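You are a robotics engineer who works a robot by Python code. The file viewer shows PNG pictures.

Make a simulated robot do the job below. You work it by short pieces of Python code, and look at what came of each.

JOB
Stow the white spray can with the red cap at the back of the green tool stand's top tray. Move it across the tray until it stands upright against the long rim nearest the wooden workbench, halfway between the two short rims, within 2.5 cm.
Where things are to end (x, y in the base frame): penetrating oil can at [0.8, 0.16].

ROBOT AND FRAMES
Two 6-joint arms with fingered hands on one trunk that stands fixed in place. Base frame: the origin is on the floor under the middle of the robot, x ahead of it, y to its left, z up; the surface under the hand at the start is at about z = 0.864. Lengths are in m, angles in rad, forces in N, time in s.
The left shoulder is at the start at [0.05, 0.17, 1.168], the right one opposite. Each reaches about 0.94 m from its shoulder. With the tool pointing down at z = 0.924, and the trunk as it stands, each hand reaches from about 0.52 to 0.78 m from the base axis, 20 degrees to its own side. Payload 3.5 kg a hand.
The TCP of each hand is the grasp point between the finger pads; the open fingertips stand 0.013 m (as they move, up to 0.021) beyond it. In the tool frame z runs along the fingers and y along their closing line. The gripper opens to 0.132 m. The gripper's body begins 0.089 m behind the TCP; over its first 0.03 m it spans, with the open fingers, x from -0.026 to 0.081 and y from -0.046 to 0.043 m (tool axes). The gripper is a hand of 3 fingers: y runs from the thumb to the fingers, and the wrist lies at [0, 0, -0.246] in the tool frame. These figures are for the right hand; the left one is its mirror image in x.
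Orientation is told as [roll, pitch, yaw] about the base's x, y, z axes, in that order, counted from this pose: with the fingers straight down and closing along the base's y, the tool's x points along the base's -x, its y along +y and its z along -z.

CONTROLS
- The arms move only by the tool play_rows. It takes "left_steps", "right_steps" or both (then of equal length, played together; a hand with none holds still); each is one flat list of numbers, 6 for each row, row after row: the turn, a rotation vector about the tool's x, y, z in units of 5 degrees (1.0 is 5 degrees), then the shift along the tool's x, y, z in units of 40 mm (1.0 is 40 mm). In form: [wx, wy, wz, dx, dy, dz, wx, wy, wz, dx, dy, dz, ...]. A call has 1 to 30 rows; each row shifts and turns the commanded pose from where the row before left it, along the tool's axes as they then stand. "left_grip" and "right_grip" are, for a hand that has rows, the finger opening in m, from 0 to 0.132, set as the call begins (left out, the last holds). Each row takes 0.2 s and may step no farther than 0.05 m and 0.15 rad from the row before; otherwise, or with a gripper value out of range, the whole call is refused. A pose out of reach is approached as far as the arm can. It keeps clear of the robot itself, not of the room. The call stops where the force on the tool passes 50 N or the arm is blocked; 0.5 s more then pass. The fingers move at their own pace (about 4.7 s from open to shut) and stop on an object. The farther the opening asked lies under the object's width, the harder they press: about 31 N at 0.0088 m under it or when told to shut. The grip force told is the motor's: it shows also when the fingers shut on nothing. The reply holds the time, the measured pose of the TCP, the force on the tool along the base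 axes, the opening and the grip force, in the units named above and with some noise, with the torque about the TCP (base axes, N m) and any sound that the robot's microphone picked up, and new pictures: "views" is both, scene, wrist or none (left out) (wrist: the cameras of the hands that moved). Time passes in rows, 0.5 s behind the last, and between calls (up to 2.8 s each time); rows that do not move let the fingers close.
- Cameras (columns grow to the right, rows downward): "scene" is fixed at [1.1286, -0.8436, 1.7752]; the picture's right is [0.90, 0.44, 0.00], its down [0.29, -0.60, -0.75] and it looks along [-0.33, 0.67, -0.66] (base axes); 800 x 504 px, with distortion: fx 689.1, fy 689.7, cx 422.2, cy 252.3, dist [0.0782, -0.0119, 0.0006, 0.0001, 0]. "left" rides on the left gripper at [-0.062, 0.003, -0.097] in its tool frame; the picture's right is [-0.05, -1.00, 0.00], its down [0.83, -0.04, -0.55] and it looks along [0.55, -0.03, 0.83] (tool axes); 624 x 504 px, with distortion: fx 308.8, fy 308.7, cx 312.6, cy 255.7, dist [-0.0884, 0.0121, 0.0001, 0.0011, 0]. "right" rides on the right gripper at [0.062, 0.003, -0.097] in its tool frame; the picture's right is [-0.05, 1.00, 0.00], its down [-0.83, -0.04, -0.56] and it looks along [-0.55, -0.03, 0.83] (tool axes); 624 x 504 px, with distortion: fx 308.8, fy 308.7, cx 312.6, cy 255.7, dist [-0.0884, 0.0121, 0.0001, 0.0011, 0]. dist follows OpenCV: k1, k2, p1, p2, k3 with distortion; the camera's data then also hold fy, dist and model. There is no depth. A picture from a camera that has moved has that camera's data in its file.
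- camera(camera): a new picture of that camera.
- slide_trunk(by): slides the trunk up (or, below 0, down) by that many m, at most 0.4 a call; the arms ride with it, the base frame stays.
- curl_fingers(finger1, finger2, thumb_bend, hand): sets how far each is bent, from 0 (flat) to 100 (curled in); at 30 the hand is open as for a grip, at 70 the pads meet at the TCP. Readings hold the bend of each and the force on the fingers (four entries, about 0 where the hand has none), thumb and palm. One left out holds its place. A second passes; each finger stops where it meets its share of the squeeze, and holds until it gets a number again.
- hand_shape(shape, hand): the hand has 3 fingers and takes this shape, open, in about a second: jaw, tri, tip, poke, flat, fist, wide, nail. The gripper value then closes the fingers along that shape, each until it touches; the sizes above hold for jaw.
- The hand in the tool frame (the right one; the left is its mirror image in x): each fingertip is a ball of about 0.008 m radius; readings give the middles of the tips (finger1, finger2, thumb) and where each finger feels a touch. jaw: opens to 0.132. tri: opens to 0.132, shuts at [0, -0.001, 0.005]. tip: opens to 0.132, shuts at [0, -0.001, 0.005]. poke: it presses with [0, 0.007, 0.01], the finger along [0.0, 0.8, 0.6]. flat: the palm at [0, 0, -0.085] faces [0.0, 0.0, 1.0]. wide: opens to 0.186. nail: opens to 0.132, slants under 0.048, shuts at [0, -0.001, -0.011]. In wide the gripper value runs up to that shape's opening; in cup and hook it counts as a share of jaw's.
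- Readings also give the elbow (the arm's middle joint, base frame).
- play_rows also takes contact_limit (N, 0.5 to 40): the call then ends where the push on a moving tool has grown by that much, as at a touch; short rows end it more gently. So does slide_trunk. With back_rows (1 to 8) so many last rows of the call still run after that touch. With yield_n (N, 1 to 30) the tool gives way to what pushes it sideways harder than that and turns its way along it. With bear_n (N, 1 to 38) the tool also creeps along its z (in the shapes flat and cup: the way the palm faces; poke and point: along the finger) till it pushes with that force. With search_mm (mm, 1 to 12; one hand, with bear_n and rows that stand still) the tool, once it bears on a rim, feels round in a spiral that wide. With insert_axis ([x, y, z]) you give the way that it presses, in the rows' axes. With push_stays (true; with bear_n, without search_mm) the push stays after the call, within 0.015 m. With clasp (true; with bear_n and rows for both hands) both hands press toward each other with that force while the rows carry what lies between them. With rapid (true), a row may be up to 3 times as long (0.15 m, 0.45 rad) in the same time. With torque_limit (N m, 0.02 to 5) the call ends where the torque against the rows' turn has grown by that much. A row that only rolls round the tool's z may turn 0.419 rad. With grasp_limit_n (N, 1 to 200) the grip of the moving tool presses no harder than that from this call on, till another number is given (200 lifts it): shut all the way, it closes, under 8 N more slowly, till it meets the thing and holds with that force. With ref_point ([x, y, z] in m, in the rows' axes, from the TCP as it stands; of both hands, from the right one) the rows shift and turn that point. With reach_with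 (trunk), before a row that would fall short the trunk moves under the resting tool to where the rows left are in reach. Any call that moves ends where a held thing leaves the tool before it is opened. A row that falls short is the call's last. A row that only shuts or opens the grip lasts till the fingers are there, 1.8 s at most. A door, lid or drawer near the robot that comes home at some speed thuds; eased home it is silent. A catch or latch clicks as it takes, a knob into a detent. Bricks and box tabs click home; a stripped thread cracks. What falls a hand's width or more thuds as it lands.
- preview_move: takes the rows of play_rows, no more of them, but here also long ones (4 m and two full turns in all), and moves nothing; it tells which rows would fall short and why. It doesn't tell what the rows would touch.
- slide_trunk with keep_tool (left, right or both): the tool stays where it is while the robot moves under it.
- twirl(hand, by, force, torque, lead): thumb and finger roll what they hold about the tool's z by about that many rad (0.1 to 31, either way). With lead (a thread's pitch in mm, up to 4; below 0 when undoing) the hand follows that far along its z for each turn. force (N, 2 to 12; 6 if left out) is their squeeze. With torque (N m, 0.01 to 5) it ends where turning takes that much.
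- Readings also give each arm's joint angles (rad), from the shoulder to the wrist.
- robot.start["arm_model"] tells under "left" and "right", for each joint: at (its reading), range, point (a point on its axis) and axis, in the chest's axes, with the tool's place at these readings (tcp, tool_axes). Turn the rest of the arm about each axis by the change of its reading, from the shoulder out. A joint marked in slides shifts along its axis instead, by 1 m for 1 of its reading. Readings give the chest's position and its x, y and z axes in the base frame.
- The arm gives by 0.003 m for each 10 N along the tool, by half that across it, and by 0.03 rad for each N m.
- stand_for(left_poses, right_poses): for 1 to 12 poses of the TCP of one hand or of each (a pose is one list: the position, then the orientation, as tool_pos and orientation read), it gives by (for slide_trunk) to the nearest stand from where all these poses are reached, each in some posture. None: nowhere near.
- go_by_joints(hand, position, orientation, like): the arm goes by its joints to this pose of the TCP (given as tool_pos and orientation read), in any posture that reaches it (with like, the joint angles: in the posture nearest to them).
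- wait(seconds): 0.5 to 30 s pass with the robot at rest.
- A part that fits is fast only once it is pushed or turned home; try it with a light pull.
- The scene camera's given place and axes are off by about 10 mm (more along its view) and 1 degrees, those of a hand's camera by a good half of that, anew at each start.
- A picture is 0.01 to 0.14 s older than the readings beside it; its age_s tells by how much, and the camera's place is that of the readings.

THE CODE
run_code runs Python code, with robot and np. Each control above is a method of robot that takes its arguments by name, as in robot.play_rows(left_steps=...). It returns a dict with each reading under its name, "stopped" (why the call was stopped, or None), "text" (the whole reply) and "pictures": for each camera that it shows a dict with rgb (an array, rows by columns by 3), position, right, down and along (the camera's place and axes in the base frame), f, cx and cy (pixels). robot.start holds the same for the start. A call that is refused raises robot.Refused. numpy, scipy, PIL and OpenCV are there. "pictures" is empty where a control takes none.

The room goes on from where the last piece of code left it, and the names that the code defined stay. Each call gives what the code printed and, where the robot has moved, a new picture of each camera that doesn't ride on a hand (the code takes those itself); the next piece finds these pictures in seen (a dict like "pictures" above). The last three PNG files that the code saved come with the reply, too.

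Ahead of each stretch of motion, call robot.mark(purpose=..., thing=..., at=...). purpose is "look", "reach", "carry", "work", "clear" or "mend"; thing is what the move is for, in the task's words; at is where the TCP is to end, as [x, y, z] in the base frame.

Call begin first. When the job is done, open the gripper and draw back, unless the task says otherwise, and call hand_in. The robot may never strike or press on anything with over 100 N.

Request:
begin()

```text
The code runs in /workdir/runs/start0.
time: 0.0
left_tool_pos: [0.6086, 0.2834, 1.1216]
left_orientation: [0.0, 0.001, 0.0]
left_wrist_force: [0.2, 0.5, 0.0]
left_wrist_torque: [0.0, -0.02, -0.02]
left_opening: 0.1322
left_grip_force: 0.0
left_shape: jaw
left_bend: [30.0, 30.0, 30.0]
left_finger forces: [0.1, 0.0, 0.0, 0.0, 0.1, 0.0]
left_fingertips: [[-0.012, 0.0748, 0.0052], [0.0123, 0.0738, 0.0054], [0.0, -0.0745, 0.0046]]
left_joint angles: [0.201, 1.911, 0.0, 0.183, 0.0, -1.911, 1.37]
left_elbow: [0.513, 0.262, 1.335]
right_tool_pos: [0.6324, -0.1678, 1.1097]
right_orientation: [-0.001, 0.003, 0.001]
right_wrist_force: [0.2, 0.3, 0.4]
right_wrist_torque: [0.04, -0.01, 0.01]
right_opening: 0.132
right_grip_force: 0.0
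right_shape: jaw
right_bend: [30.0, 30.0, 30.0]
right_finger forces: [0.0, 0.1, 0.0, 0.0, 0.1, 0.1]
right_fingertips: [[0.0118, 0.074, 0.0046], [-0.0121, 0.0736, 0.0049], [0.0006, -0.0752, 0.0048]]
right_joint angles: [-0.003, 1.885, 0.0, 0.192, 0.0, -1.885, -1.567]
right_elbow: [0.5385, -0.168, 1.3269]
trunk travel left (down, up): [-0.653, 0.057]
chest position: [0.0009, 0.0001, 1.1666]
chest axes: [[1.0, -0.0002, -0.0011], [0.0002, 1.0, -0.0002], [0.0011, 0.0002, 1.0]]
at 0 s; pictures: scene
```

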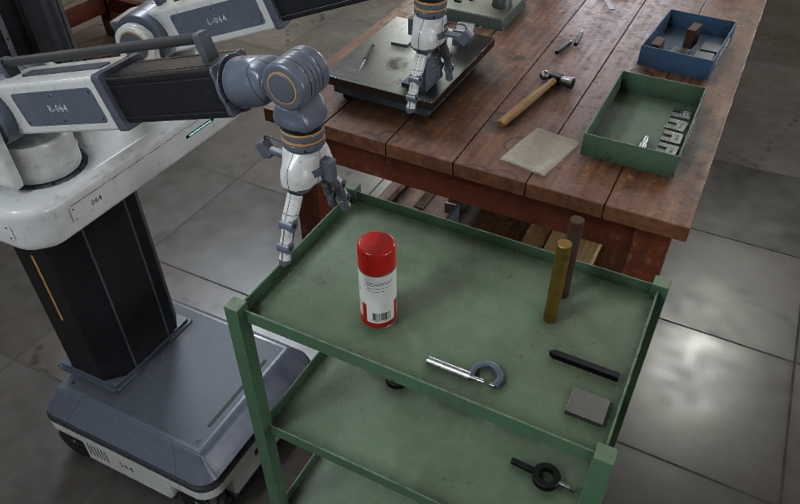

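```python
from PIL import Image
import cv2
print(robot.start.keys())
print(robot.start['arm_model'])
P={}
for c in ['scene','left','right']:
    r=robot.camera(camera=c)
    p=r['pictures'][c]; P[c]=p
    print(c,{k:v for k,v in p.items() if k!='rgb'})
    im=Image.fromarray(p['rgb']); im=im.resize((im.width*2,im.height*2),Image.LANCZOS); im.save(f'{c}0.png')
```

```text
dict_keys(['stopped', 'text', 'time', 'left_tool_pos', 'left_orientation', 'left_wrist_force', 'left_wrist_torque', 'left_opening', 'left_grip_force', 'left_shape', 'left_bend', 'left_finger forces', 'left_fingertips', 'left_joint angles', 'left_elbow', 'right_tool_pos', 'right_orientation', 'right_wrist_force', 'right_wrist_torque', 'right_opening', 'right_grip_force', 'right_shape', 'right_bend', 'right_finger forces', 'right_fingertips', 'right_joint angles', 'right_elbow', 'trunk travel left (down, up)', 'chest position', 'chest axes', 'pictures', 'arm_model'])
{'left': {'at': [0.20019, 1.91166, 0.00017, 0.18291, 0.0, -1.91166, 1.37043], 'range': [[-1.8675, 1.8675], [0.66323, 2.40855], [0.0, 0.0], [0.0, 0.27925], [-2.86234, 2.86234], [-2.00713, 2.00713], [-3.00197, 3.00197]], 'point': [[0.0489, 0.1698, -0.1292], [0.0487, 0.1698, 0.0008], [0.3257, 0.226, 0.1014], [0.5131, 0.2641, 0.1694], [0.5131, 0.2641, 0.1694], [0.6054, 0.2828, 0.203], [0.6055, 0.2828, 0.138]], 'axis': [[-0.0011, -0.0002, 1.0], [0.1989, -0.98, 0.0001], [0.0, 0.0, 0.0], [0.9233, 0.1874, 0.3353], [-0.9233, -0.1874, -0.3353], [0.1989, -0.98, 0.0], [-0.001, -0.0002, 1.0]], 'slides': [False, False, False, True, False, False, False], 'tcp': [0.6057, 0.2828, -0.0434], 'tool_axes': [[-1.0, 0.0002, -0.001], [0.0002, 1.0, 0.0002], [0.001, 0.0002, -1.0]]}, 'right': {'at': [-0.00279, 1.8853, 0.0, 0.19164, 0.0, -1.8853, -1.56765], 'range': [[-1.8675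, 1.8675], [0.66323, 2.40855], [0.0, 0.0], [0.0, 0.27925], [-2.86234, 2.86234], [-2.00713, 2.00713], [-3.00197, 3.00197]], 'point': [[0.0489, -0.1702, -0.1292], [0.0487, -0.1702, 0.0008], [0.3339, -0.1694, 0.0939], [0.5352, -0.1688, 0.1596], [0.5352, -0.1688, 0.1596], [0.6302, -0.1685, 0.1906], [0.6303, -0.1685, 0.1256]], 'axis': [[0.0011, 0.0002, -1.0], [0.0029, -1.0, -0.0001], [0.0, 0.0, 0.0], [0.9506, 0.0027, 0.3104], [0.9506, 0.0027, 0.3104], [0.0028, -1.0, -0.0001], [0.0011, 0.0001, -1.0]], 'slides': [False, False, False, True, False, False, False], 'tcp': [0.6305, -0.1685, -0.0557], 'tool_axes': [[-1.0, 0.0003, -0.0011], [0.0003, 1.0, 0.0001], [0.0011, 0.0001, -1.0]]}}
scene {'position': array([ 1.1286, -0.8436,  1.7752]), 'right': array([0.9002, 0.4355, 0.    ]), 'down': array([ 0.2888, -0.5971, -0.7484]), 'along': array([-0.3259,  0.6737, -0.6633]), 'f': 689.1, 'cx': 422.2, 'cy': 252.3, 'fy': 689.7, 'dist': array([ 0.0782, -0.0119,  0.0006,  0.0001,  0.    ]), 'model': 'radial', 'age_s': 0.1}
left {'position': array([0.6706, 0.2878, 1.2182]), 'right': array([ 5.240e-02, -9.987e-01,  4.000e-04]), 'down': array([-0.8306, -0.0434,  0.5552]), 'along': array([-0.5545, -0.0293, -0.8317]), 'f': 308.8, 'cx': 312.6, 'cy': 255.7, 'fy': 308.7, 'dist': array([-0.0884,  0.0121,  0.0001,  0.0011,  0.    ]), 'model': 'radial', 'age_s': 0.016}
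right {'position': array([ 0.5713, -0.1661,  1.2064]), 'right': array([5.180e-02, 9.986e-01, 2.000e-04]), 'down': array([ 0.8308, -0.0432,  0.5549]), 'along': array([ 0.5541, -0.0286, -0.8319]), 'f': 308.8, 'cx': 312.6, 'cy': 255.7, 'fy': 308.7, 'dist': array([-0.0884,  0.0121,  0.0001,  0.0011,  0.    ]), 'model': 'radial', 'age_s': 0.019}
at 0 s; pictures: scene0.png, left0.png, right0.png
```

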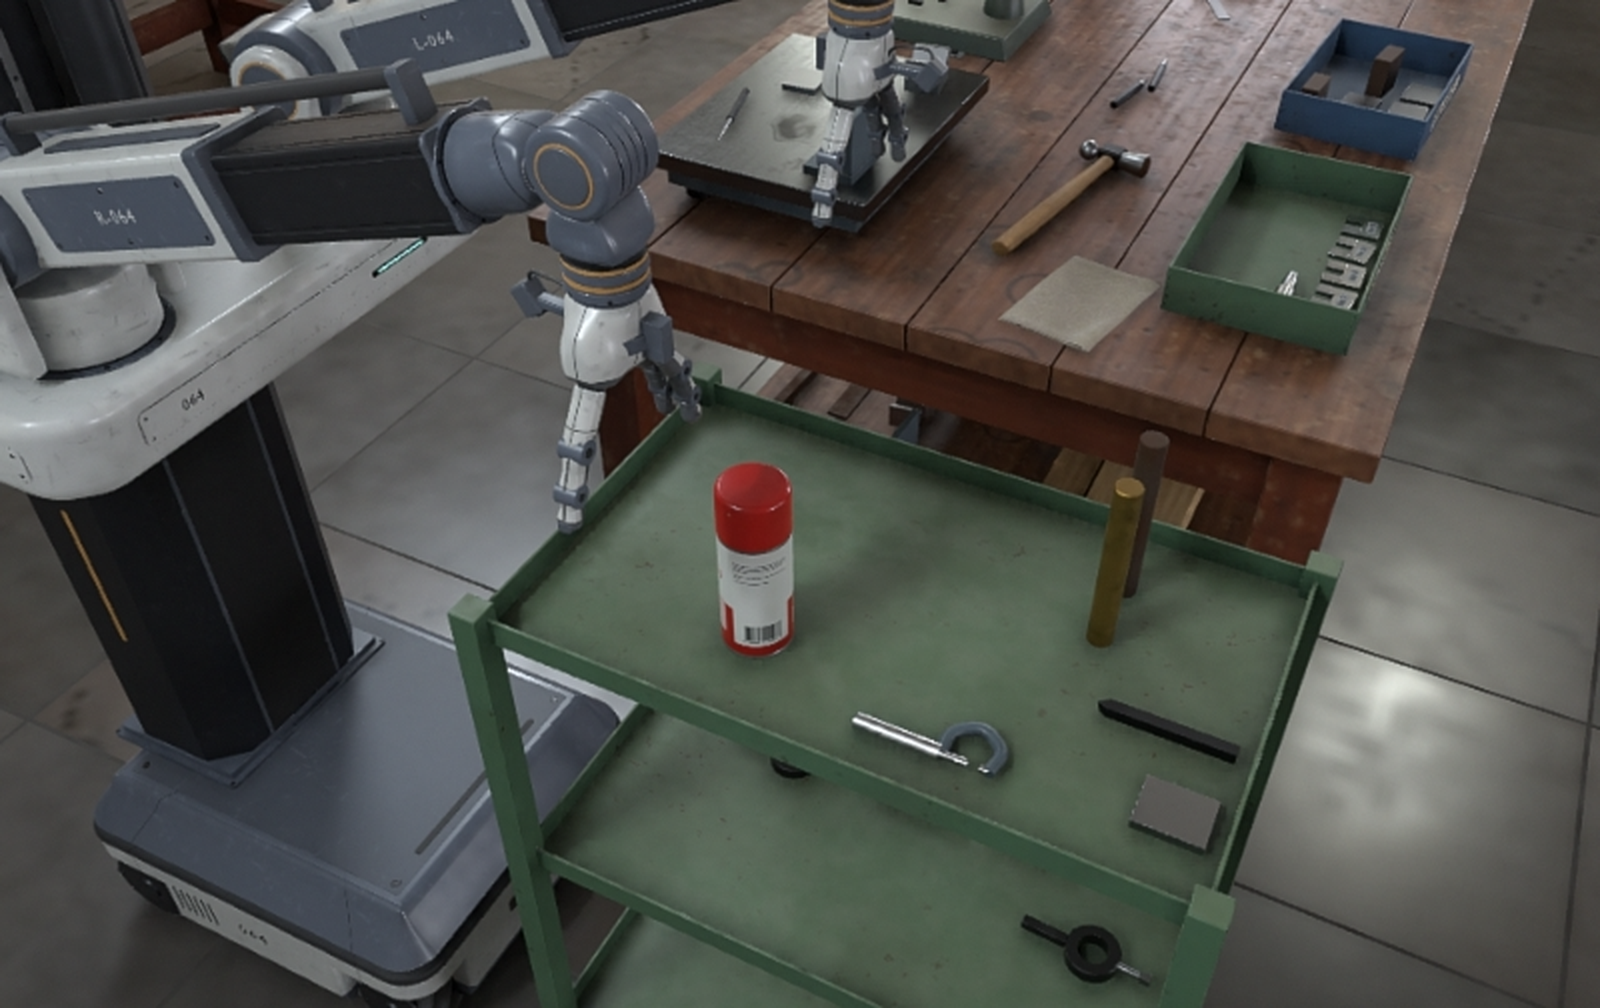

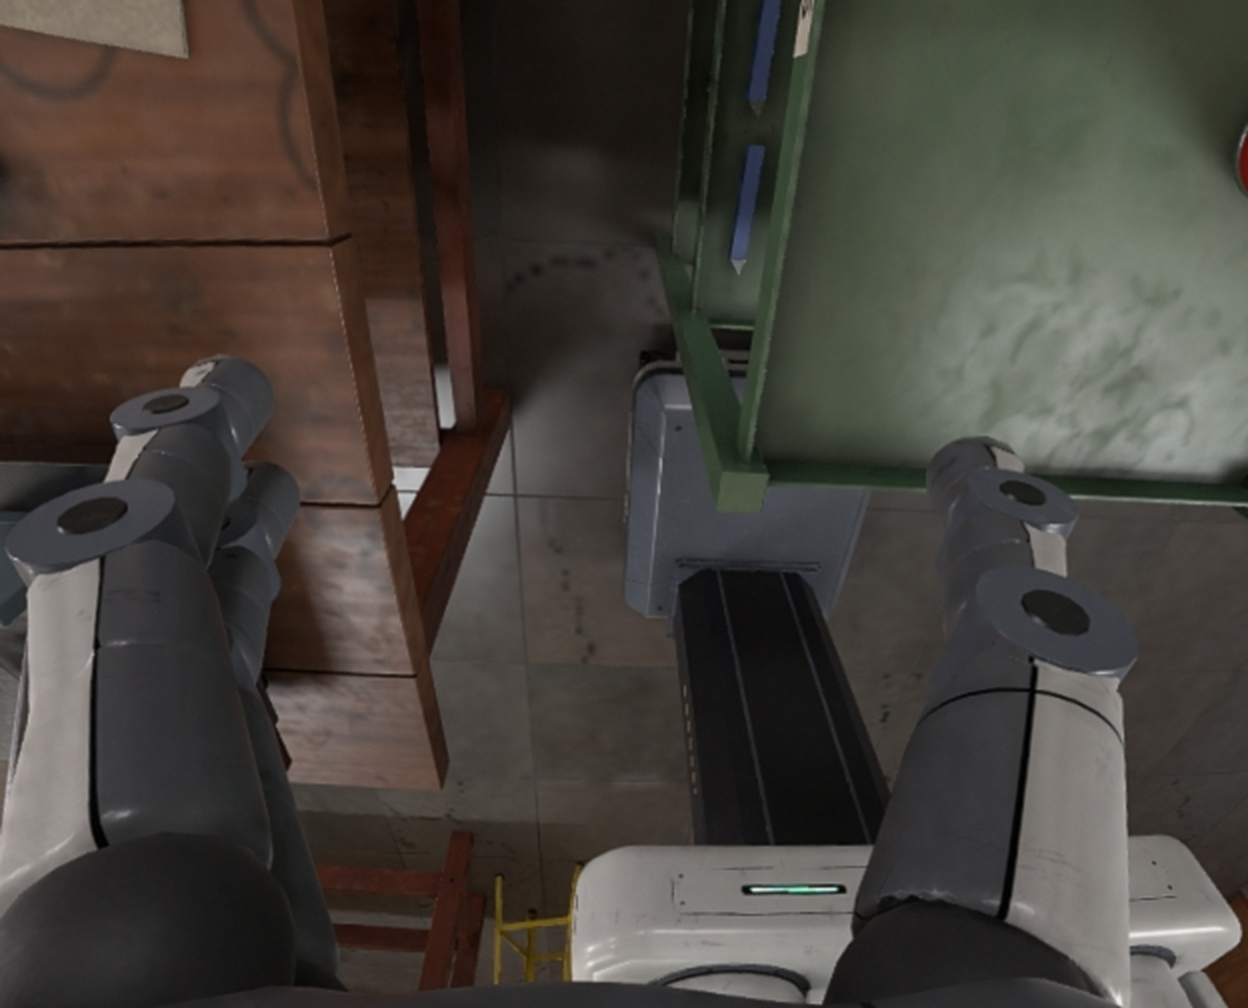

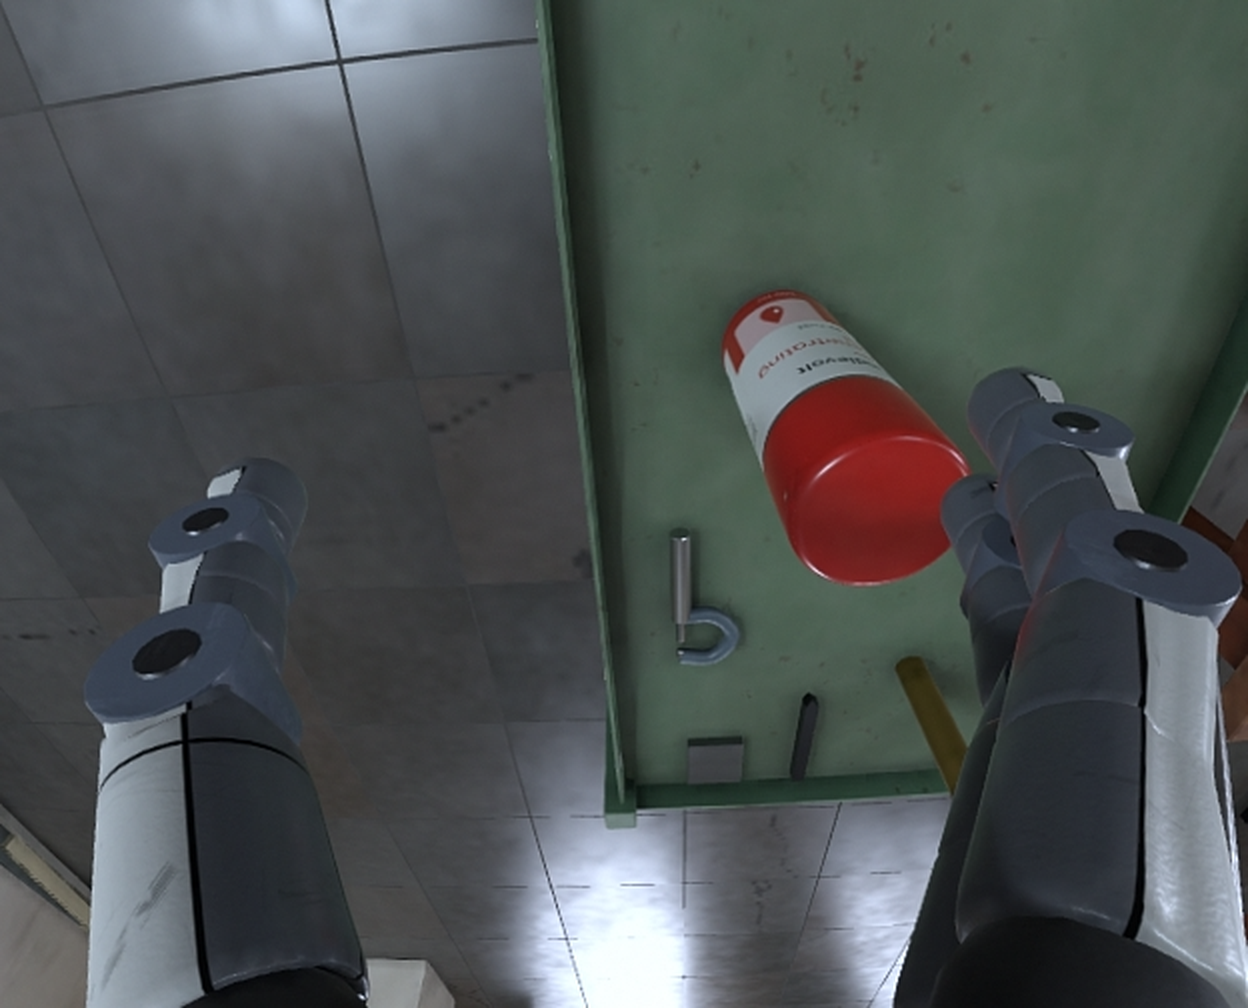

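```python
def ray(p,u,v):
    K=np.array([[p['f'],0,p['cx']],[0,p['fy'],p['cy']],[0,0,1]])
    n=cv2.undistortPoints(np.array([[[u,v]]],float),K,np.array(p['dist']))[0,0]
    d=p['right']*n[0]+p['down']*n[1]+p['along']
    return np.array(p['position']),d/np.linalg.norm(d)
def onz(p,u,v,z):
    o,d=ray(p,u,v); return o+d*(z-o[2])/d[2]
def proj(p,X):
    X=np.atleast_2d(X)-p['position']
    R=np.array([p['right'],p['down'],p['along']])
    K=np.array([[p['f'],0,p['cx']],[0,p['fy'],p['cy']],[0,0,1]])
    return cv2.projectPoints((X@R.T).astype(float),np.zeros(3),np.zeros(3),K,np.array(p['dist']))[0][:,0]
def tri(*rays):
    A=np.zeros((3,3));b=np.zeros(3)
    for o,d in rays:
        M=np.eye(3)-np.outer(d,d);A+=M;b+=M@o
    X=np.linalg.solve(A,b)
    return X,[np.linalg.norm(np.cross(X-o,d)) for o,d in rays]
def crop(p,box,s,name):
    im=Image.fromarray(p['rgb']).crop(box); im=im.resize((im.width*s,im.height*s),Image.BICUBIC); im.save(name)
np.set_printoptions(precision=4,suppress=True)
S,L,Rr=P['scene'],P['left'],P['right']
h=lambda u,v:((u-0.5)/2,(v-0.5)/2)
print('mic end',tri(ray(S,*h(857,720)),ray(Rr,*h(681,535))))
print('post front right top',tri(ray(S,*h(1211,908)),ray(Rr,*h(620,820))))
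print('post back left top',tri(ray(S,*h(706,374)),ray(L,*h(741,491))))
print('chisel tip',tri(ray(S,*h(1100,706)),ray(Rr,*h(810,695))))
print('can top',tri(ray(S,*h(753,485)),ray(Rr,*h(878,510))))
print('brass base',tri(ray(S,*h(1100,640)),ray(Rr,*h(909,663))))
crop(S,(340,220,420,340),8,'a.png'); crop(Rr,(340,130,510,310),6,'b.png')
```

```text
mic end (array([ 0.8127, -0.1491,  0.8636]), [np.float64(0.010044884344114663), np.float64(0.010044884344114421)])
post front right top (array([ 1.126, -0.209,  0.887]), [np.float64(0.010973052916753451), np.float64(0.010973052916753342)])
post back left top (array([0.457 , 0.1999, 0.8733]), [np.float64(0.0035482293008039247), np.float64(0.003548229300803934)])
chisel tip (array([ 0.9899, -0.0394,  0.8592]), [np.float64(0.009518926281707293), np.float64(0.009518926281707108)])
can top (array([ 0.6853, -0.0929,  1.0341]), [np.float64(0.006324597721067587), np.float64(0.006324597721067455)])
brass base (array([0.9641, 0.042 , 0.8523]), [np.float64(0.009840349144003417), np.float64(0.009840349144003552)])
at 0 s; pictures: a.png, b.png
```

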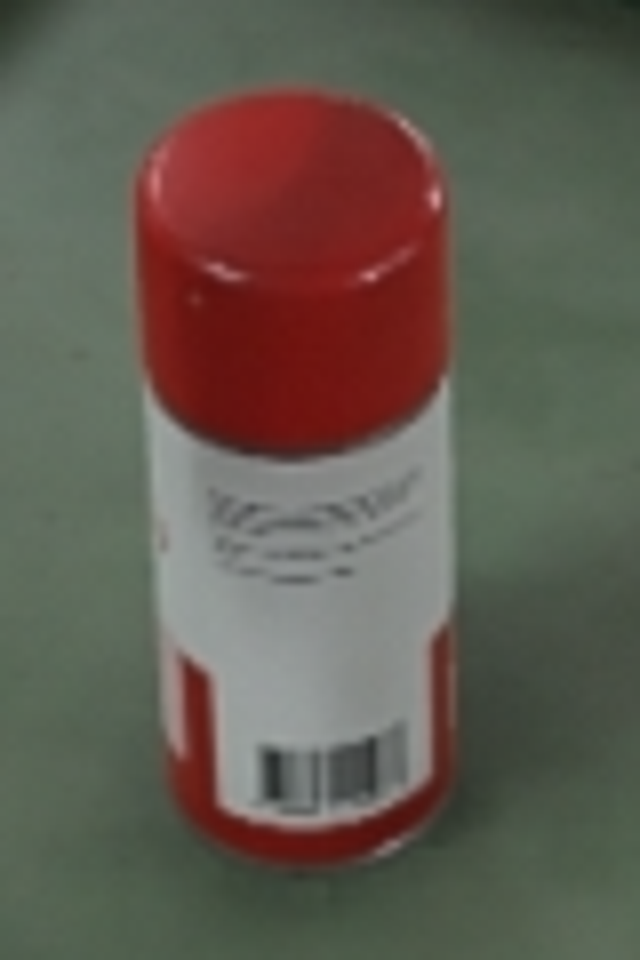

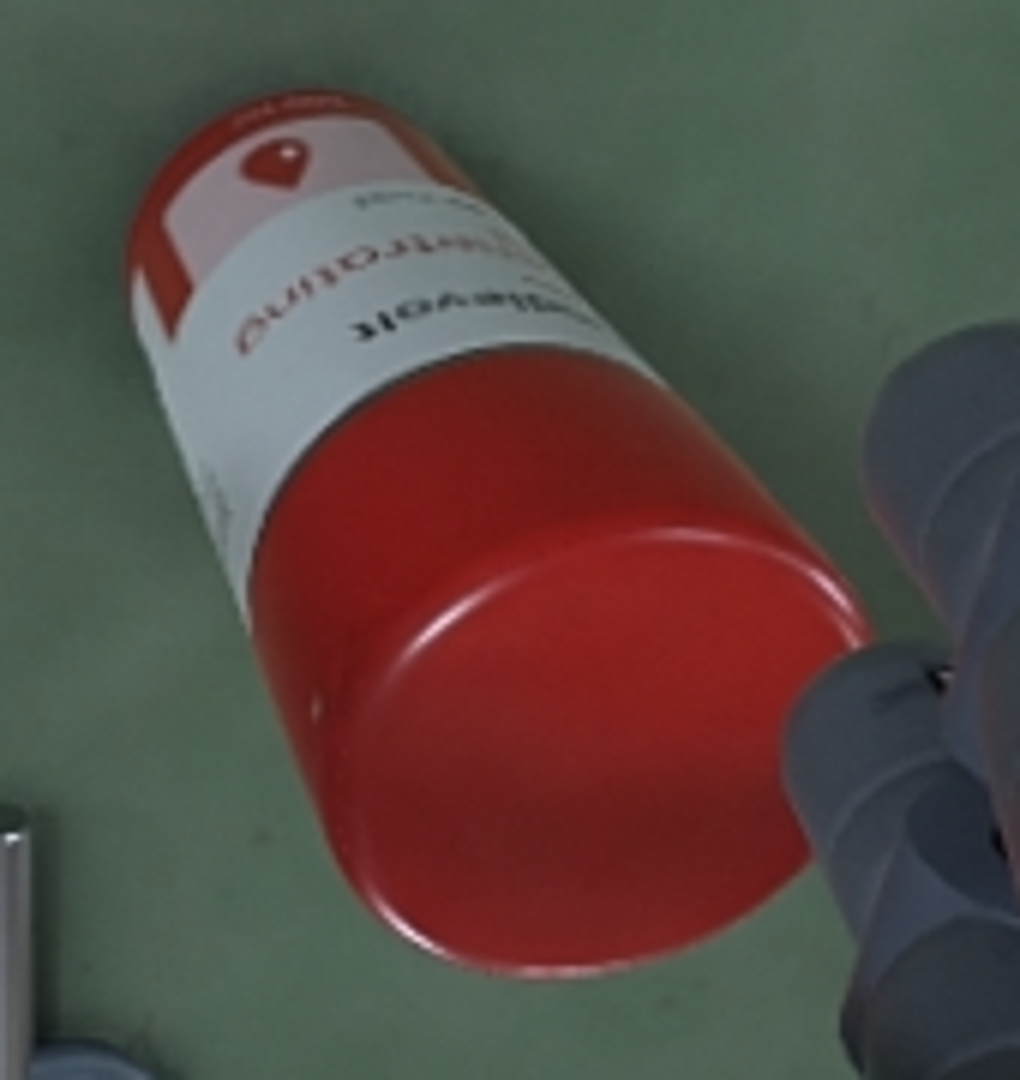

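```python
from scipy.spatial.transform import Rotation as Rot
from scipy.optimize import least_squares
from PIL import ImageDraw
R0=np.diag([-1.,1,-1])
def Rof(o): return Rot.from_euler('xyz',o).as_matrix()@R0
st=robot.start
tips={hd:np.array(st[hd+'_tool_pos'])+np.array(st[hd+'_fingertips'])@Rof(st[hd+'_orientation']).T for hd in['left','right']}
def overlay(p,box,s,name,pts=[],lines=[]):
    im=Image.fromarray(p['rgb']).crop(box); im=im.resize((im.width*s,im.height*s),Image.BICUBIC); d=ImageDraw.Draw(im)
    f=lambda q:((q[0]-box[0]+.5)*s,(q[1]-box[1]+.5)*s)
    for X in pts:
        u,v=f(proj(p,X)[0]); d.ellipse([u-3,v-3,u+3,v+3],outline=(255,255,0))
    for l in lines:
        d.line([f(q) for q in proj(p,np.array(l))],fill=(0,255,255))
    im.save(name)
def circ(c,r,n=None):
    t=np.linspace(0,2*np.pi,60)
    if n is None: a,b=np.array([1,0,0]),np.array([0,1,0])
    else:
        n=n/np.linalg.norm(n);a=np.cross(n,[0.1,1,0.2]);a/=np.linalg.norm(a);b=np.cross(n,a)
    return np.array(c)+r*(np.outer(np.cos(t),a)+np.outer(np.sin(t),b))
overlay(S,(240,20,480,290),4,'a.png',list(tips['left'])+list(tips['right']),[circ(t,.008,t-S['position']) for t in list(tips['left'])+list(tips['right'])])
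c6=lambda u,v:(340+u/6-.5,130+v/6-.5)
base=[c6(*q) for q in [(127,250),(140,200),(180,145),(240,103),(310,88),(370,98),(410,125)]]
def fitc(Q):
    r=least_squares(lambda x:np.linalg.norm(Q[:,:2]-x[:2],axis=1)-x[2],[*Q[:,:2].mean(0),.03]);return r.x,np.abs(r.fun).max()
print('base',fitc(np.array([onz(Rr,*q,0.866) for q in base])))
seam=[c6(*q) for q in [(250,590),(270,515),(320,440),(400,380),(470,352),(540,343),(610,355),(660,385)]]
for z in [.97,.98,.99,1.0]: print('seam',z,fitc(np.array([onz(Rr,*q,z) for q in seam])))
top=[c6(*q) for q in [(400,655),(470,598),(560,550),(680,532),(780,560),(850,620),(740,915),(640,960),(540,973),(430,945),(370,890),(345,790)]]
for z in [1.02,1.03,1.04,1.05]: print('top',z,fitc(np.array([onz(Rr,*q,z) for q in top])))
overlay(Rr,(0,0,624,504),2,'b.png',tips['right'],[circ(t,.008,t-Rr['position']) for t in tips['right']])
overlay(L,(0,0,624,504),2,'c.png',tips['left'],[circ(t,.008,t-L['position']) for t in tips['left']])
print('left cam can base edge',onz(L,*h(1236,160),.865))
for q in [(818,0),(790,180),(750,440)]: print('rim top L',onz(L,*h(*q),.885),onz(L,*h(*q),.894))
for q in [(545,0),(580,400),(620,780)]: print('front rim top R',onz(Rr,*h(*q),.89))
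```

```text
base (array([ 0.6889, -0.0864,  0.0314]), np.float64(0.0002197853235063954))
seam 0.97 (array([ 0.7015, -0.0779,  0.0349]), np.float64(0.00032372583598553467))
seam 0.98 (array([ 0.6959, -0.0817,  0.0334]), np.float64(0.00031003185117944865))
seam 0.99 (array([ 0.6904, -0.0854,  0.032 ]), np.float64(0.0002963378661710245))
seam 1.0 (array([ 0.6849, -0.0891,  0.0305]), np.float64(0.0002826438812815503))
top 1.02 (array([ 0.7023, -0.078 ,  0.0327]), np.float64(0.0004181401768482834))
top 1.03 (array([ 0.6952, -0.0828,  0.0309]), np.float64(0.00039570776401938457))
top 1.04 (array([ 0.6882, -0.0875,  0.0292]), np.float64(0.00037327535107374923))
top 1.05 (array([ 0.6812, -0.0922,  0.0274]), np.float64(0.00035084293815830156))
left cam can base edge [ 0.6812 -0.042   0.865 ]
rim top L [0.7217 0.2065 0.885 ] [0.7203 0.2087 0.894 ]
rim top L [0.6475 0.2062 0.885 ] [0.6481 0.2084 0.894 ]
rim top L [0.5046 0.2038 0.885 ] [0.5091 0.2061 0.894 ]
front rim top R [ 0.5261 -0.1973  0.89  ]
front rim top R [ 0.7067 -0.1983  0.89  ]
front rim top R [ 1.0676 -0.197   0.89  ]
at 0 s; pictures: a.png, b.png, c.png
```

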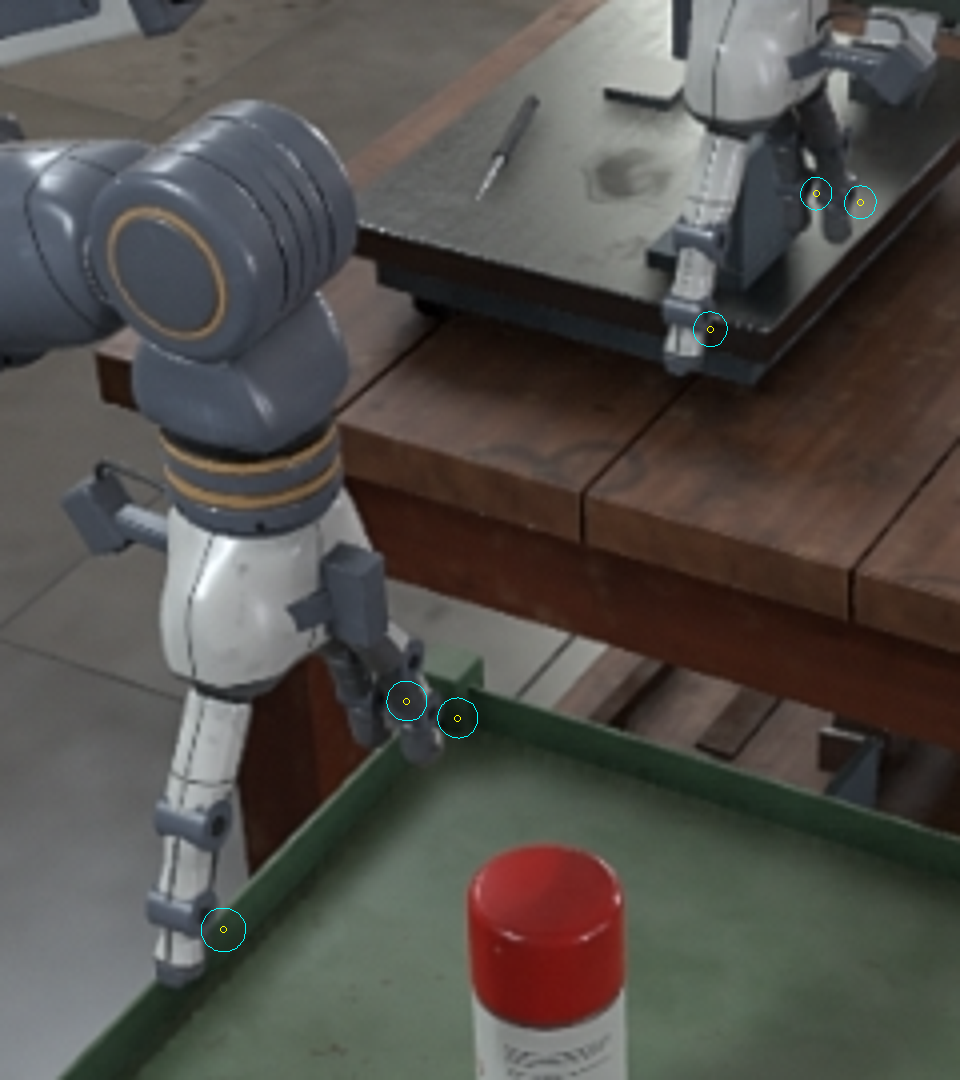

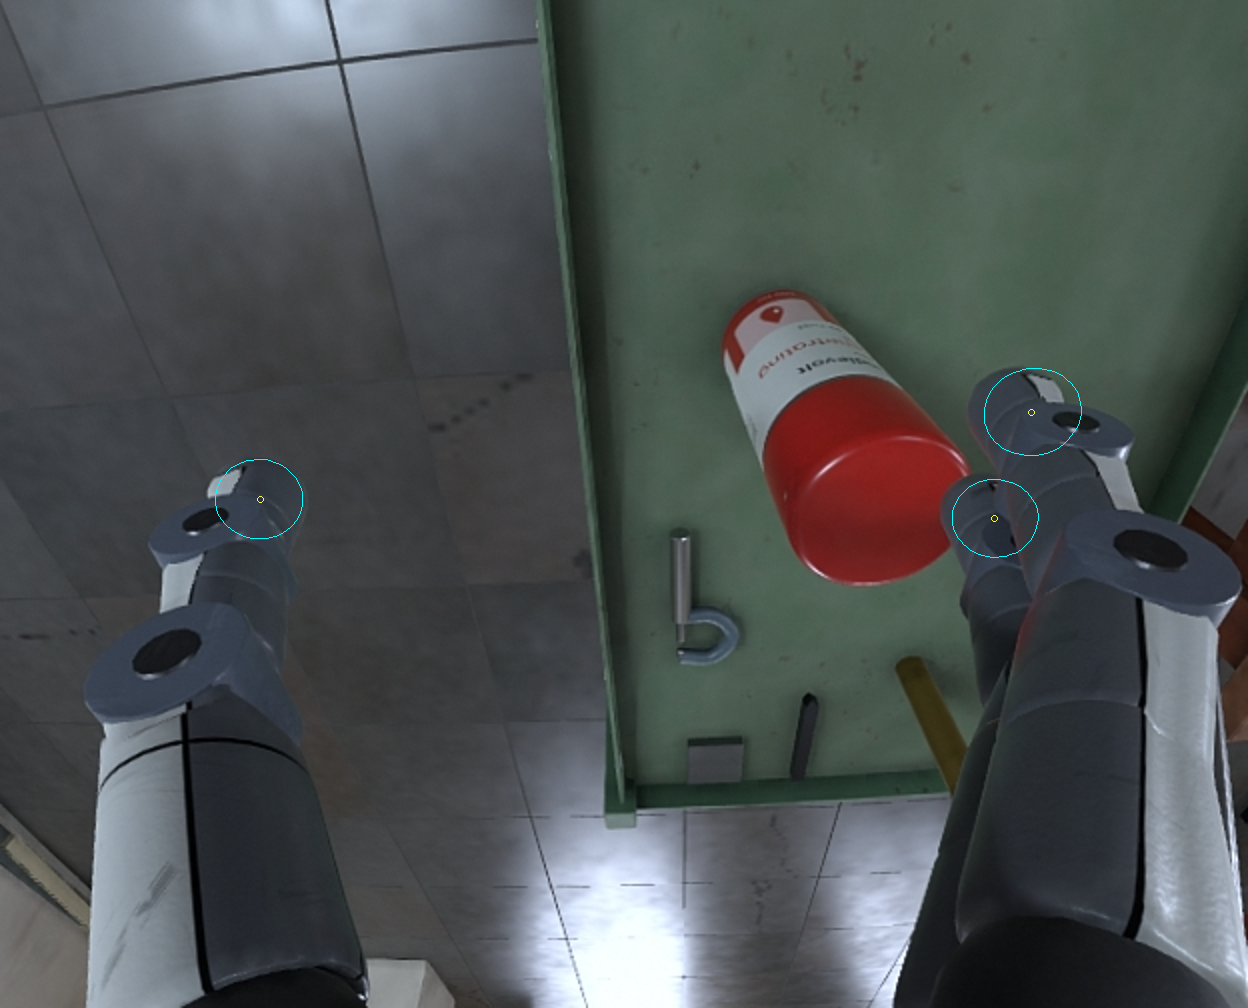

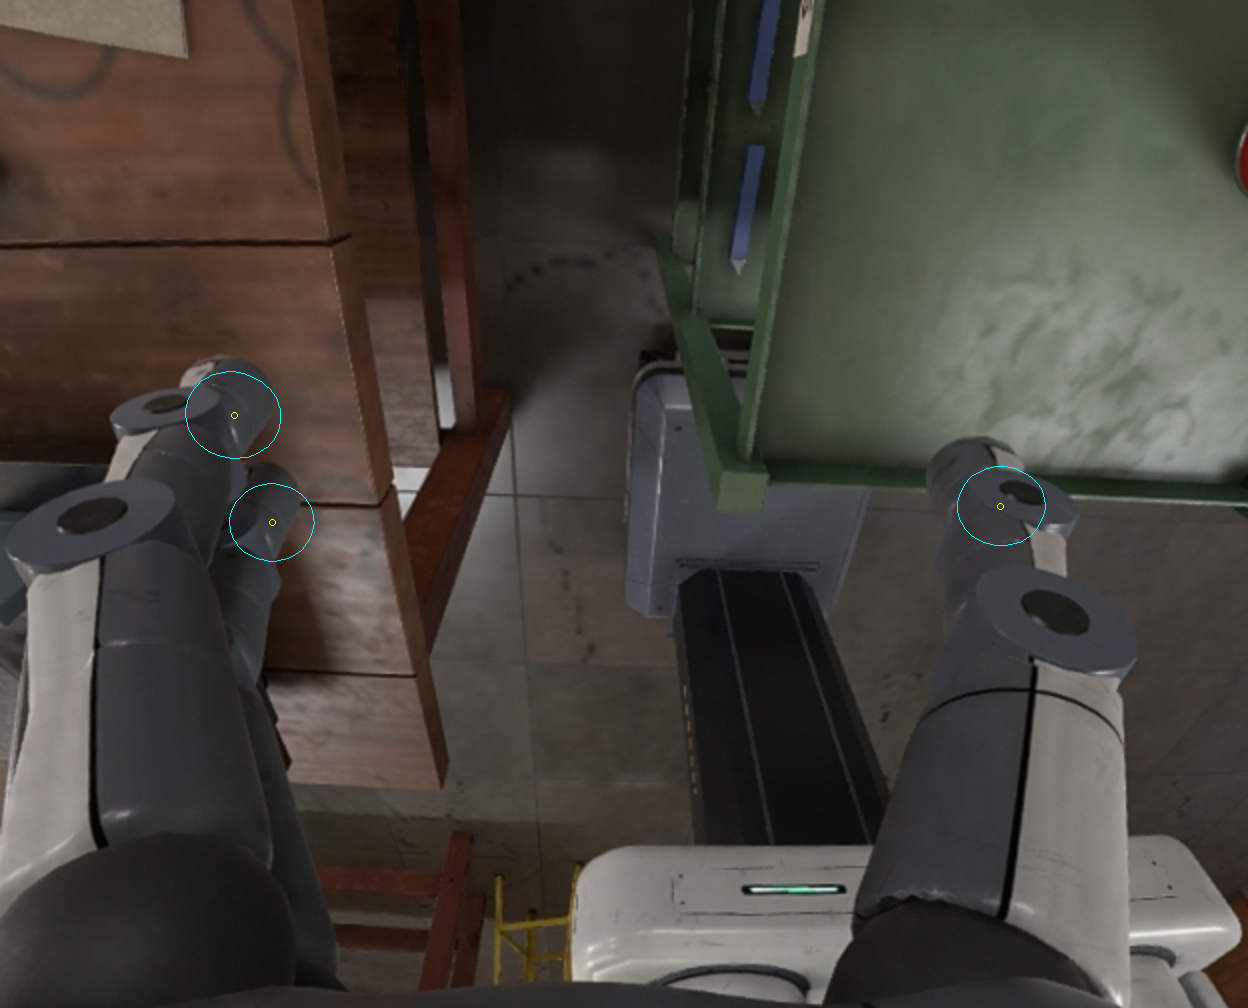

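```python
def adj(p,x):
    q=dict(p); B=np.array([p['right'],p['down'],p['along']]).T
    B2=B@Rot.from_rotvec(x[:3]).as_matrix()
    q['right'],q['down'],q['along']=B2.T; q['position']=p['position']+B@x[3:6]; return q
c4=lambda u,v:(240+u/4-.5,20+v/4-.5)
known=[('scene',tips['right'][2],c4(178,963)),('scene',tips['right'][1],c4(421,744)),('scene',tips['right'][0],c4(370,727)),('scene',tips['left'][2],c4(682,358)),('scene',tips['left'][0],c4(836,226)),
('right',tips['right'][2],h(262,498)),('right',tips['right'][0],h(1017,411)),('right',tips['right'][1],h(984,514)),
('left',tips['left'][2],h(972,477)),('left',tips['left'][0],h(224,400)),('left',tips['left'][1],h(257,502))]
free=[({'scene':h(857,720),'right':h(681,535)},.872),({'scene':h(1211,908),'right':h(620,820)},None),({'scene':h(706,374),'left':h(741,491)},None),({'scene':h(1100,706),'right':h(810,695)},.872),({'scene':(340+296/8-.5,220+182/8-.5),'right':h(876,503)},None),({'scene':h(1100,638),'right':h(909,665)},.864)]
X0=[tri(*[ray(P[c],*q) for c,q in o.items()])[0] for o,_ in free]
def res(x):
    C={c:adj(P[c],x[6*i:6*i+6]) for i,c in enumerate(['scene','left','right'])}
    r=list(x[:3]/.017)+list(x[3:6]/.012)+list(x[6:9]/.008)+list(x[9:12]/.005)+list(x[12:15]/.008)+list(x[15:18]/.005)
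    for c,X,q in known: r+=list((proj(C[c],X)[0]-q)/(1 if c=='scene' else 2.5))
    for i,(o,z) in enumerate(free):
        X=x[18+3*i:21+3*i]
        for c,q in o.items(): r+=list((proj(C[c],X)[0]-q)/1.2)
        if z: r.append((X[2]-z)/.005)
    r.append((x[23]-x[26])/.002)
    return np.array(r)
sol=least_squares(res,np.r_[np.zeros(18),np.ravel(X0)]); x=sol.x
print(x[:18].reshape(3,6),x[18:].reshape(-1,3),np.abs(sol.fun).max())
E={c:x[6*i:6*i+6] for i,c in enumerate(['scene','left','right'])}
S2,L2,R2=[adj(P[c],E[c]) for c in ['scene','left','right']]
print('base',fitc(np.array([onz(R2,*q,0.866) for q in base])))
print('seam',fitc(np.array([onz(R2,*q,.99) for q in seam])))
print('top',fitc(np.array([onz(R2,*q,1.038) for q in top])))
zp=x[23]
for q in [(470,607),(706,374),(1324,565),(1211,908)]: print('post',onz(S2,*h(*q),zp))
for q in [(822,0),(797,180),(755,440)]: print('rim top L',onz(L2,*h(*q),.89))
def Rty(theta,yaw): return Rof([0,-(np.pi/2-np.radians(theta)),np.radians(yaw)])
def rows(p,R,poses):
    out=[]
    for p2,R2_ in poses:
        out+=list(Rot.from_matrix(R.T@R2_).as_rotvec()/np.radians(5))+list(R.T@(p2-p)/.04); p,R=p2,R2_
    return [float(v) for v in out]
def cur(r): return np.array(r['right_tool_pos']),Rof(r['right_orientation'])
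can=np.array([.689,-.085]); yw=7.5; u=np.array([np.cos(np.radians(yw)),np.sin(np.radians(yw))])
A=np.r_[can-.055*u,1.065]; G=np.r_[can,.955]
pv=robot.preview_move(right_steps=rows(*cur(st),[(A,Rty(55,yw)),((A+G)/2,Rty(42.5,yw)),(G,Rty(30,yw)),(np.array([.8,.16,.965]),Rty(30,23.7)),(np.array([.69,.112,1.02]),Rty(30,23.7))]))
print(pv['text'])
```

```text
[[ 0.0069  0.0035 -0.0068  0.0099 -0.005   0.0113]
 [ 0.0017  0.0008  0.0059  0.0041  0.0047 -0.0026]
 [-0.0031 -0.0026  0.0057  0.0015  0.0002 -0.0026]] [[ 0.8172 -0.1412  0.8713]
 [ 1.1283 -0.203   0.8968]
 [ 0.4712  0.201   0.8969]
 [ 0.9945 -0.0329  0.8682]
 [ 0.6895 -0.0844  1.0335]
 [ 0.9692  0.0487  0.8628]] 1.9544136503705545
base (array([ 0.6902, -0.0847,  0.0316]), np.float64(0.00021953926838324395))
seam (array([ 0.6919, -0.0834,  0.0323]), np.float64(0.00029927302815702106))
top (array([ 0.6914, -0.0843,  0.03  ]), np.float64(0.0004006260192096489))
post [ 0.4642 -0.1955  0.8968]
post [0.4726 0.2007 0.8968]
post [1.1292 0.1943 0.8968]
post [ 1.1281 -0.2038  0.8968]
rim top L [0.7199 0.1989 0.89  ]
rim top L [0.6458 0.1973 0.89  ]
rim top L [0.5029 0.196  0.89  ]
every row is in reach
right fingertips at the last pose, as now bent (base frame): [[0.659, 0.179, 1.009], [0.67, 0.183, 1.03], [0.723, 0.044, 1.02]]
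at 0 s; pictures: scene
```

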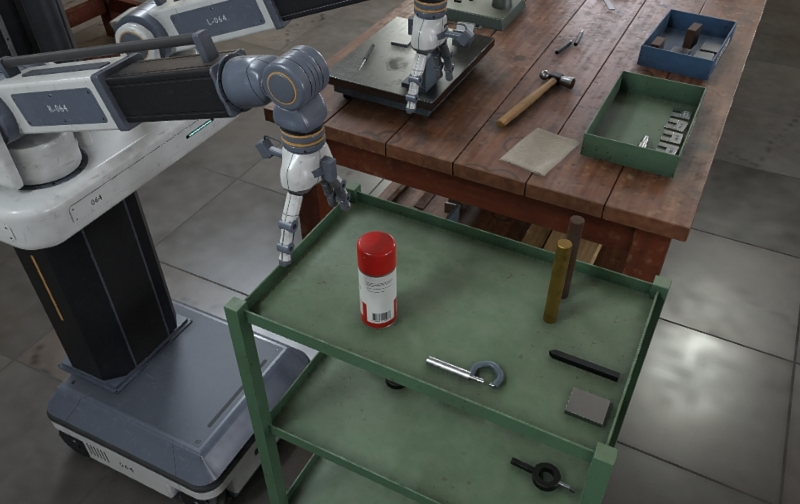

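```python
from scipy.interpolate import PchipInterpolator
can=np.array([.690,-.0845])
def path(keys,ts,n):
    f=PchipInterpolator(ts,np.array(keys,float)); s=np.linspace(0,1,n+1)[1:]; s=.4*s+.6*(3*s**2-2*s**3)
    return [(k[:3],Rty(k[3],k[4])) for k in f(s)]
p0,Rc=cur(st)
poses=path([[*p0,90,0],[*(can-.05*u),1.062,58,yw],[*(can-.018*u),.985,38,yw]],[0,.6,1],14)
print([round(float(np.linalg.norm(p-.246*R[:,2]-[.05,-.17,1.168])),3) for p,R in poses])
steps=rows(p0,Rc,poses)
pv=robot.preview_move(right_steps=steps); print(pv['text'])
if 'every row is in reach' in pv['text']:
    robot.mark(purpose='reach',thing='white spray can with the red cap',at=[float(can[0]),float(can[1]),.955])
    r=robot.play_rows(right_steps=steps,right_grip=.115,views='wrist'); print(r['text'])
    W1=adj(r['pictures']['right'],E['right'])
    overlay(W1,(0,0,624,504),2,'a.png',[],[circ([*can,z],.032) for z in(.865,.991)])
```

```text
[0.603, 0.591, 0.576, 0.558, 0.539, 0.518, 0.498, 0.478, 0.461, 0.449, 0.441, 0.437, 0.435, 0.435]
every row is in reach
right fingertips at the last pose, as now bent (base frame): [[0.659, -0.014, 0.974], [0.673, -0.013, 0.993], [0.685, -0.161, 0.984]]
time: 3.9
left_tool_pos: [0.6082, 0.285, 1.1216]
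left_orientation: [0.0, 0.001, 0.0]
left_wrist_force: [0.9, -1.1, 0.1]
left_wrist_torque: [0.0, -0.02, 0.01]
left_opening: 0.1322
left_grip_force: 0.0
left_shape: jaw
left_bend: [30.0, 30.0, 30.0]
left_finger forces: [0.0, 0.0, 0.0, 0.0, 0.1, 0.0]
left_fingertips: [[-0.012, 0.0748, 0.0052], [0.0123, 0.0738, 0.0054], [0.0, -0.0745, 0.0046]]
left_joint angles: [0.201, 1.911, 0.0, 0.183, 0.0, -1.913, 1.37]
left_elbow: [0.5158, 0.2637, 1.3339]
right_tool_pos: [0.6715, -0.0855, 0.9858]
right_orientation: [-0.002, -0.907, 0.134]
right_wrist_force: [-1.0, 0.9, 0.8]
right_wrist_torque: [-0.02, -0.01, 0.0]
right_opening: 0.1135
right_grip_force: 0.0
right_shape: jaw
right_bend: [35.0, 35.0, 36.0]
right_finger forces: [0.1, 0.0, 0.0, 0.1, 0.0, 0.0]
right_fingertips: [[0.0118, 0.0655, 0.0059], [-0.0119, 0.0643, 0.0068], [-0.0001, -0.0667, 0.0038]]
right_joint angles: [-0.138, 1.503, 0.0, 0.014, -0.012, -0.595, -1.559]
right_elbow: [0.3795, -0.1225, 1.1439]
right joints allow a turn about the tool's z of: [4.538, -1.396]
trunk travel left (down, up): [-0.653, 0.057]
chest position: [0.0007, 0.0002, 1.1666]
chest axes: [[1.0, 0.0, -0.0009], [0.0, 1.0, -0.0002], [0.0009, 0.0002, 1.0]]
at 4 s; pictures: scene, a.png
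```

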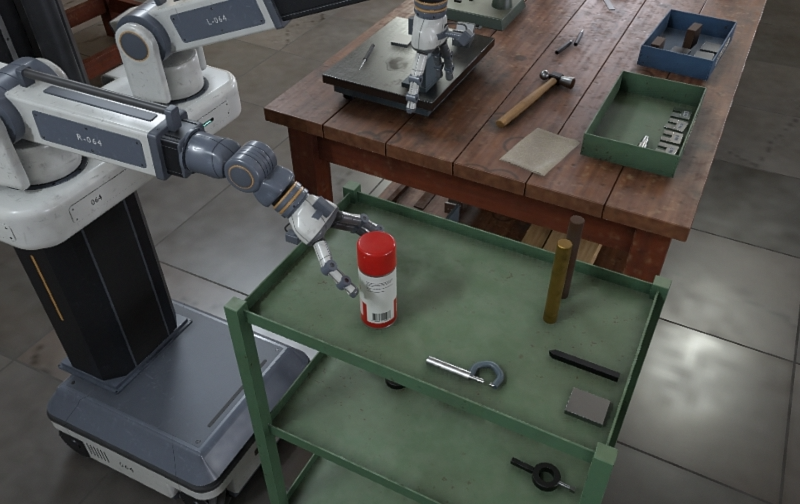

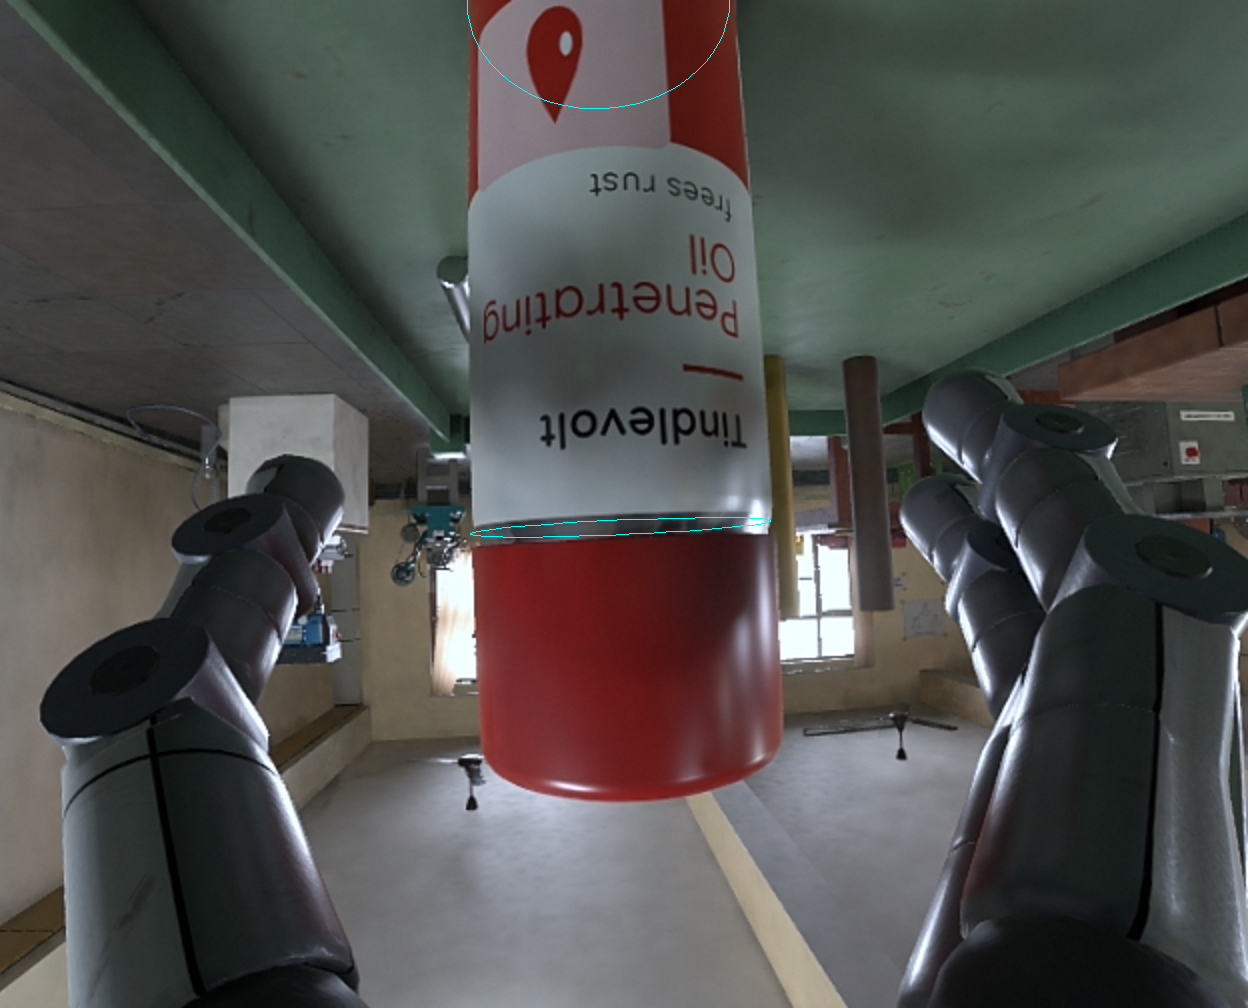

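```python
p0,Rc=cur(r)
G=np.r_[can+[0,.0005]-.002*u,.955]
poses=path([[*p0,38,yw],[*G,30,yw]],[0,1],4)
r=robot.play_rows(right_steps=rows(p0,Rc,poses),right_grip=.085); print(r['stopped'],r['right_tool_pos'],r['right_finger forces'])
r=robot.play_rows(right_steps=[0]*6,right_grip=0.05,grasp_limit_n=22,views='wrist'); print(r['text'])
W2=adj(r['pictures']['right'],E['right'])
overlay(W2,(0,0,624,504),2,'a.png',[],[circ([*can,z],.0328) for z in(.865,.991)]+[np.linspace([.7,.195,.864],[1.1,.195,.864],20)])
```

```text
None [0.6885, -0.086, 0.9555] [0.0, 0.0, 0.1, 0.0, 0.0, 0.1]
time: 6.3
left_tool_pos: [0.6083, 0.2849, 1.1215]
left_orientation: [0.0, 0.001, 0.0]
left_wrist_force: [-0.9, -0.5, 0.6]
left_mean force: [-0.09, 0.08, 0.01]
left_wrist_torque: [0.01, 0.0, 0.0]
left_opening: 0.1322
left_grip_force: 0.0
left_shape: jaw
left_bend: [30.0, 30.0, 30.0]
left_finger forces: [0.0, 0.0, 0.0, 0.0, 0.0, 0.0]
left_fingertips: [[-0.012, 0.0748, 0.0052], [0.0123, 0.0738, 0.0054], [0.0, -0.0745, 0.0046]]
left_joint angles: [0.201, 1.911, 0.0, 0.183, 0.0, -1.913, 1.37]
left_elbow: [0.5158, 0.2637, 1.3339]
right_tool_pos: [0.6887, -0.0863, 0.9555]
right_orientation: [0.007, -1.048, 0.123]
right_wrist_force: [1.4, -1.1, -0.4]
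right_mean force: [0.02, 0.09, 0.0]
right_wrist_torque: [-0.01, -0.02, -0.01]
right_opening: 0.0594
right_grip_force: 21.6
right_shape: jaw
right_bend: [52.0, 52.0, 52.0]
right_finger forces: [9.5, 9.4, 0.1, 0.0, 19.3, 0.1]
right_fingertips: [[0.0127, 0.0386, 0.0048], [-0.0121, 0.0381, 0.0055], [0.0, -0.038, 0.0042]]
right_touch: [[0.0112, 0.0332, 0.0053], [-0.0114, 0.0323, 0.0048], [-0.0006, -0.032, 0.005]]
right_joint angles: [-0.131, 1.368, 0.0, 0.017, 0.003, -0.319, -1.571]
right_elbow: [0.3796, -0.1275, 1.1004]
right joints allow a turn about the tool's z of: [4.538, -1.396]
trunk travel left (down, up): [-0.653, 0.057]
chest position: [0.0008, 0.0001, 1.1666]
chest axes: [[1.0, 0.0, -0.001], [0.0, 1.0, -0.0002], [0.001, 0.0002, 1.0]]
at 6 s; pictures: scene, a.png
```

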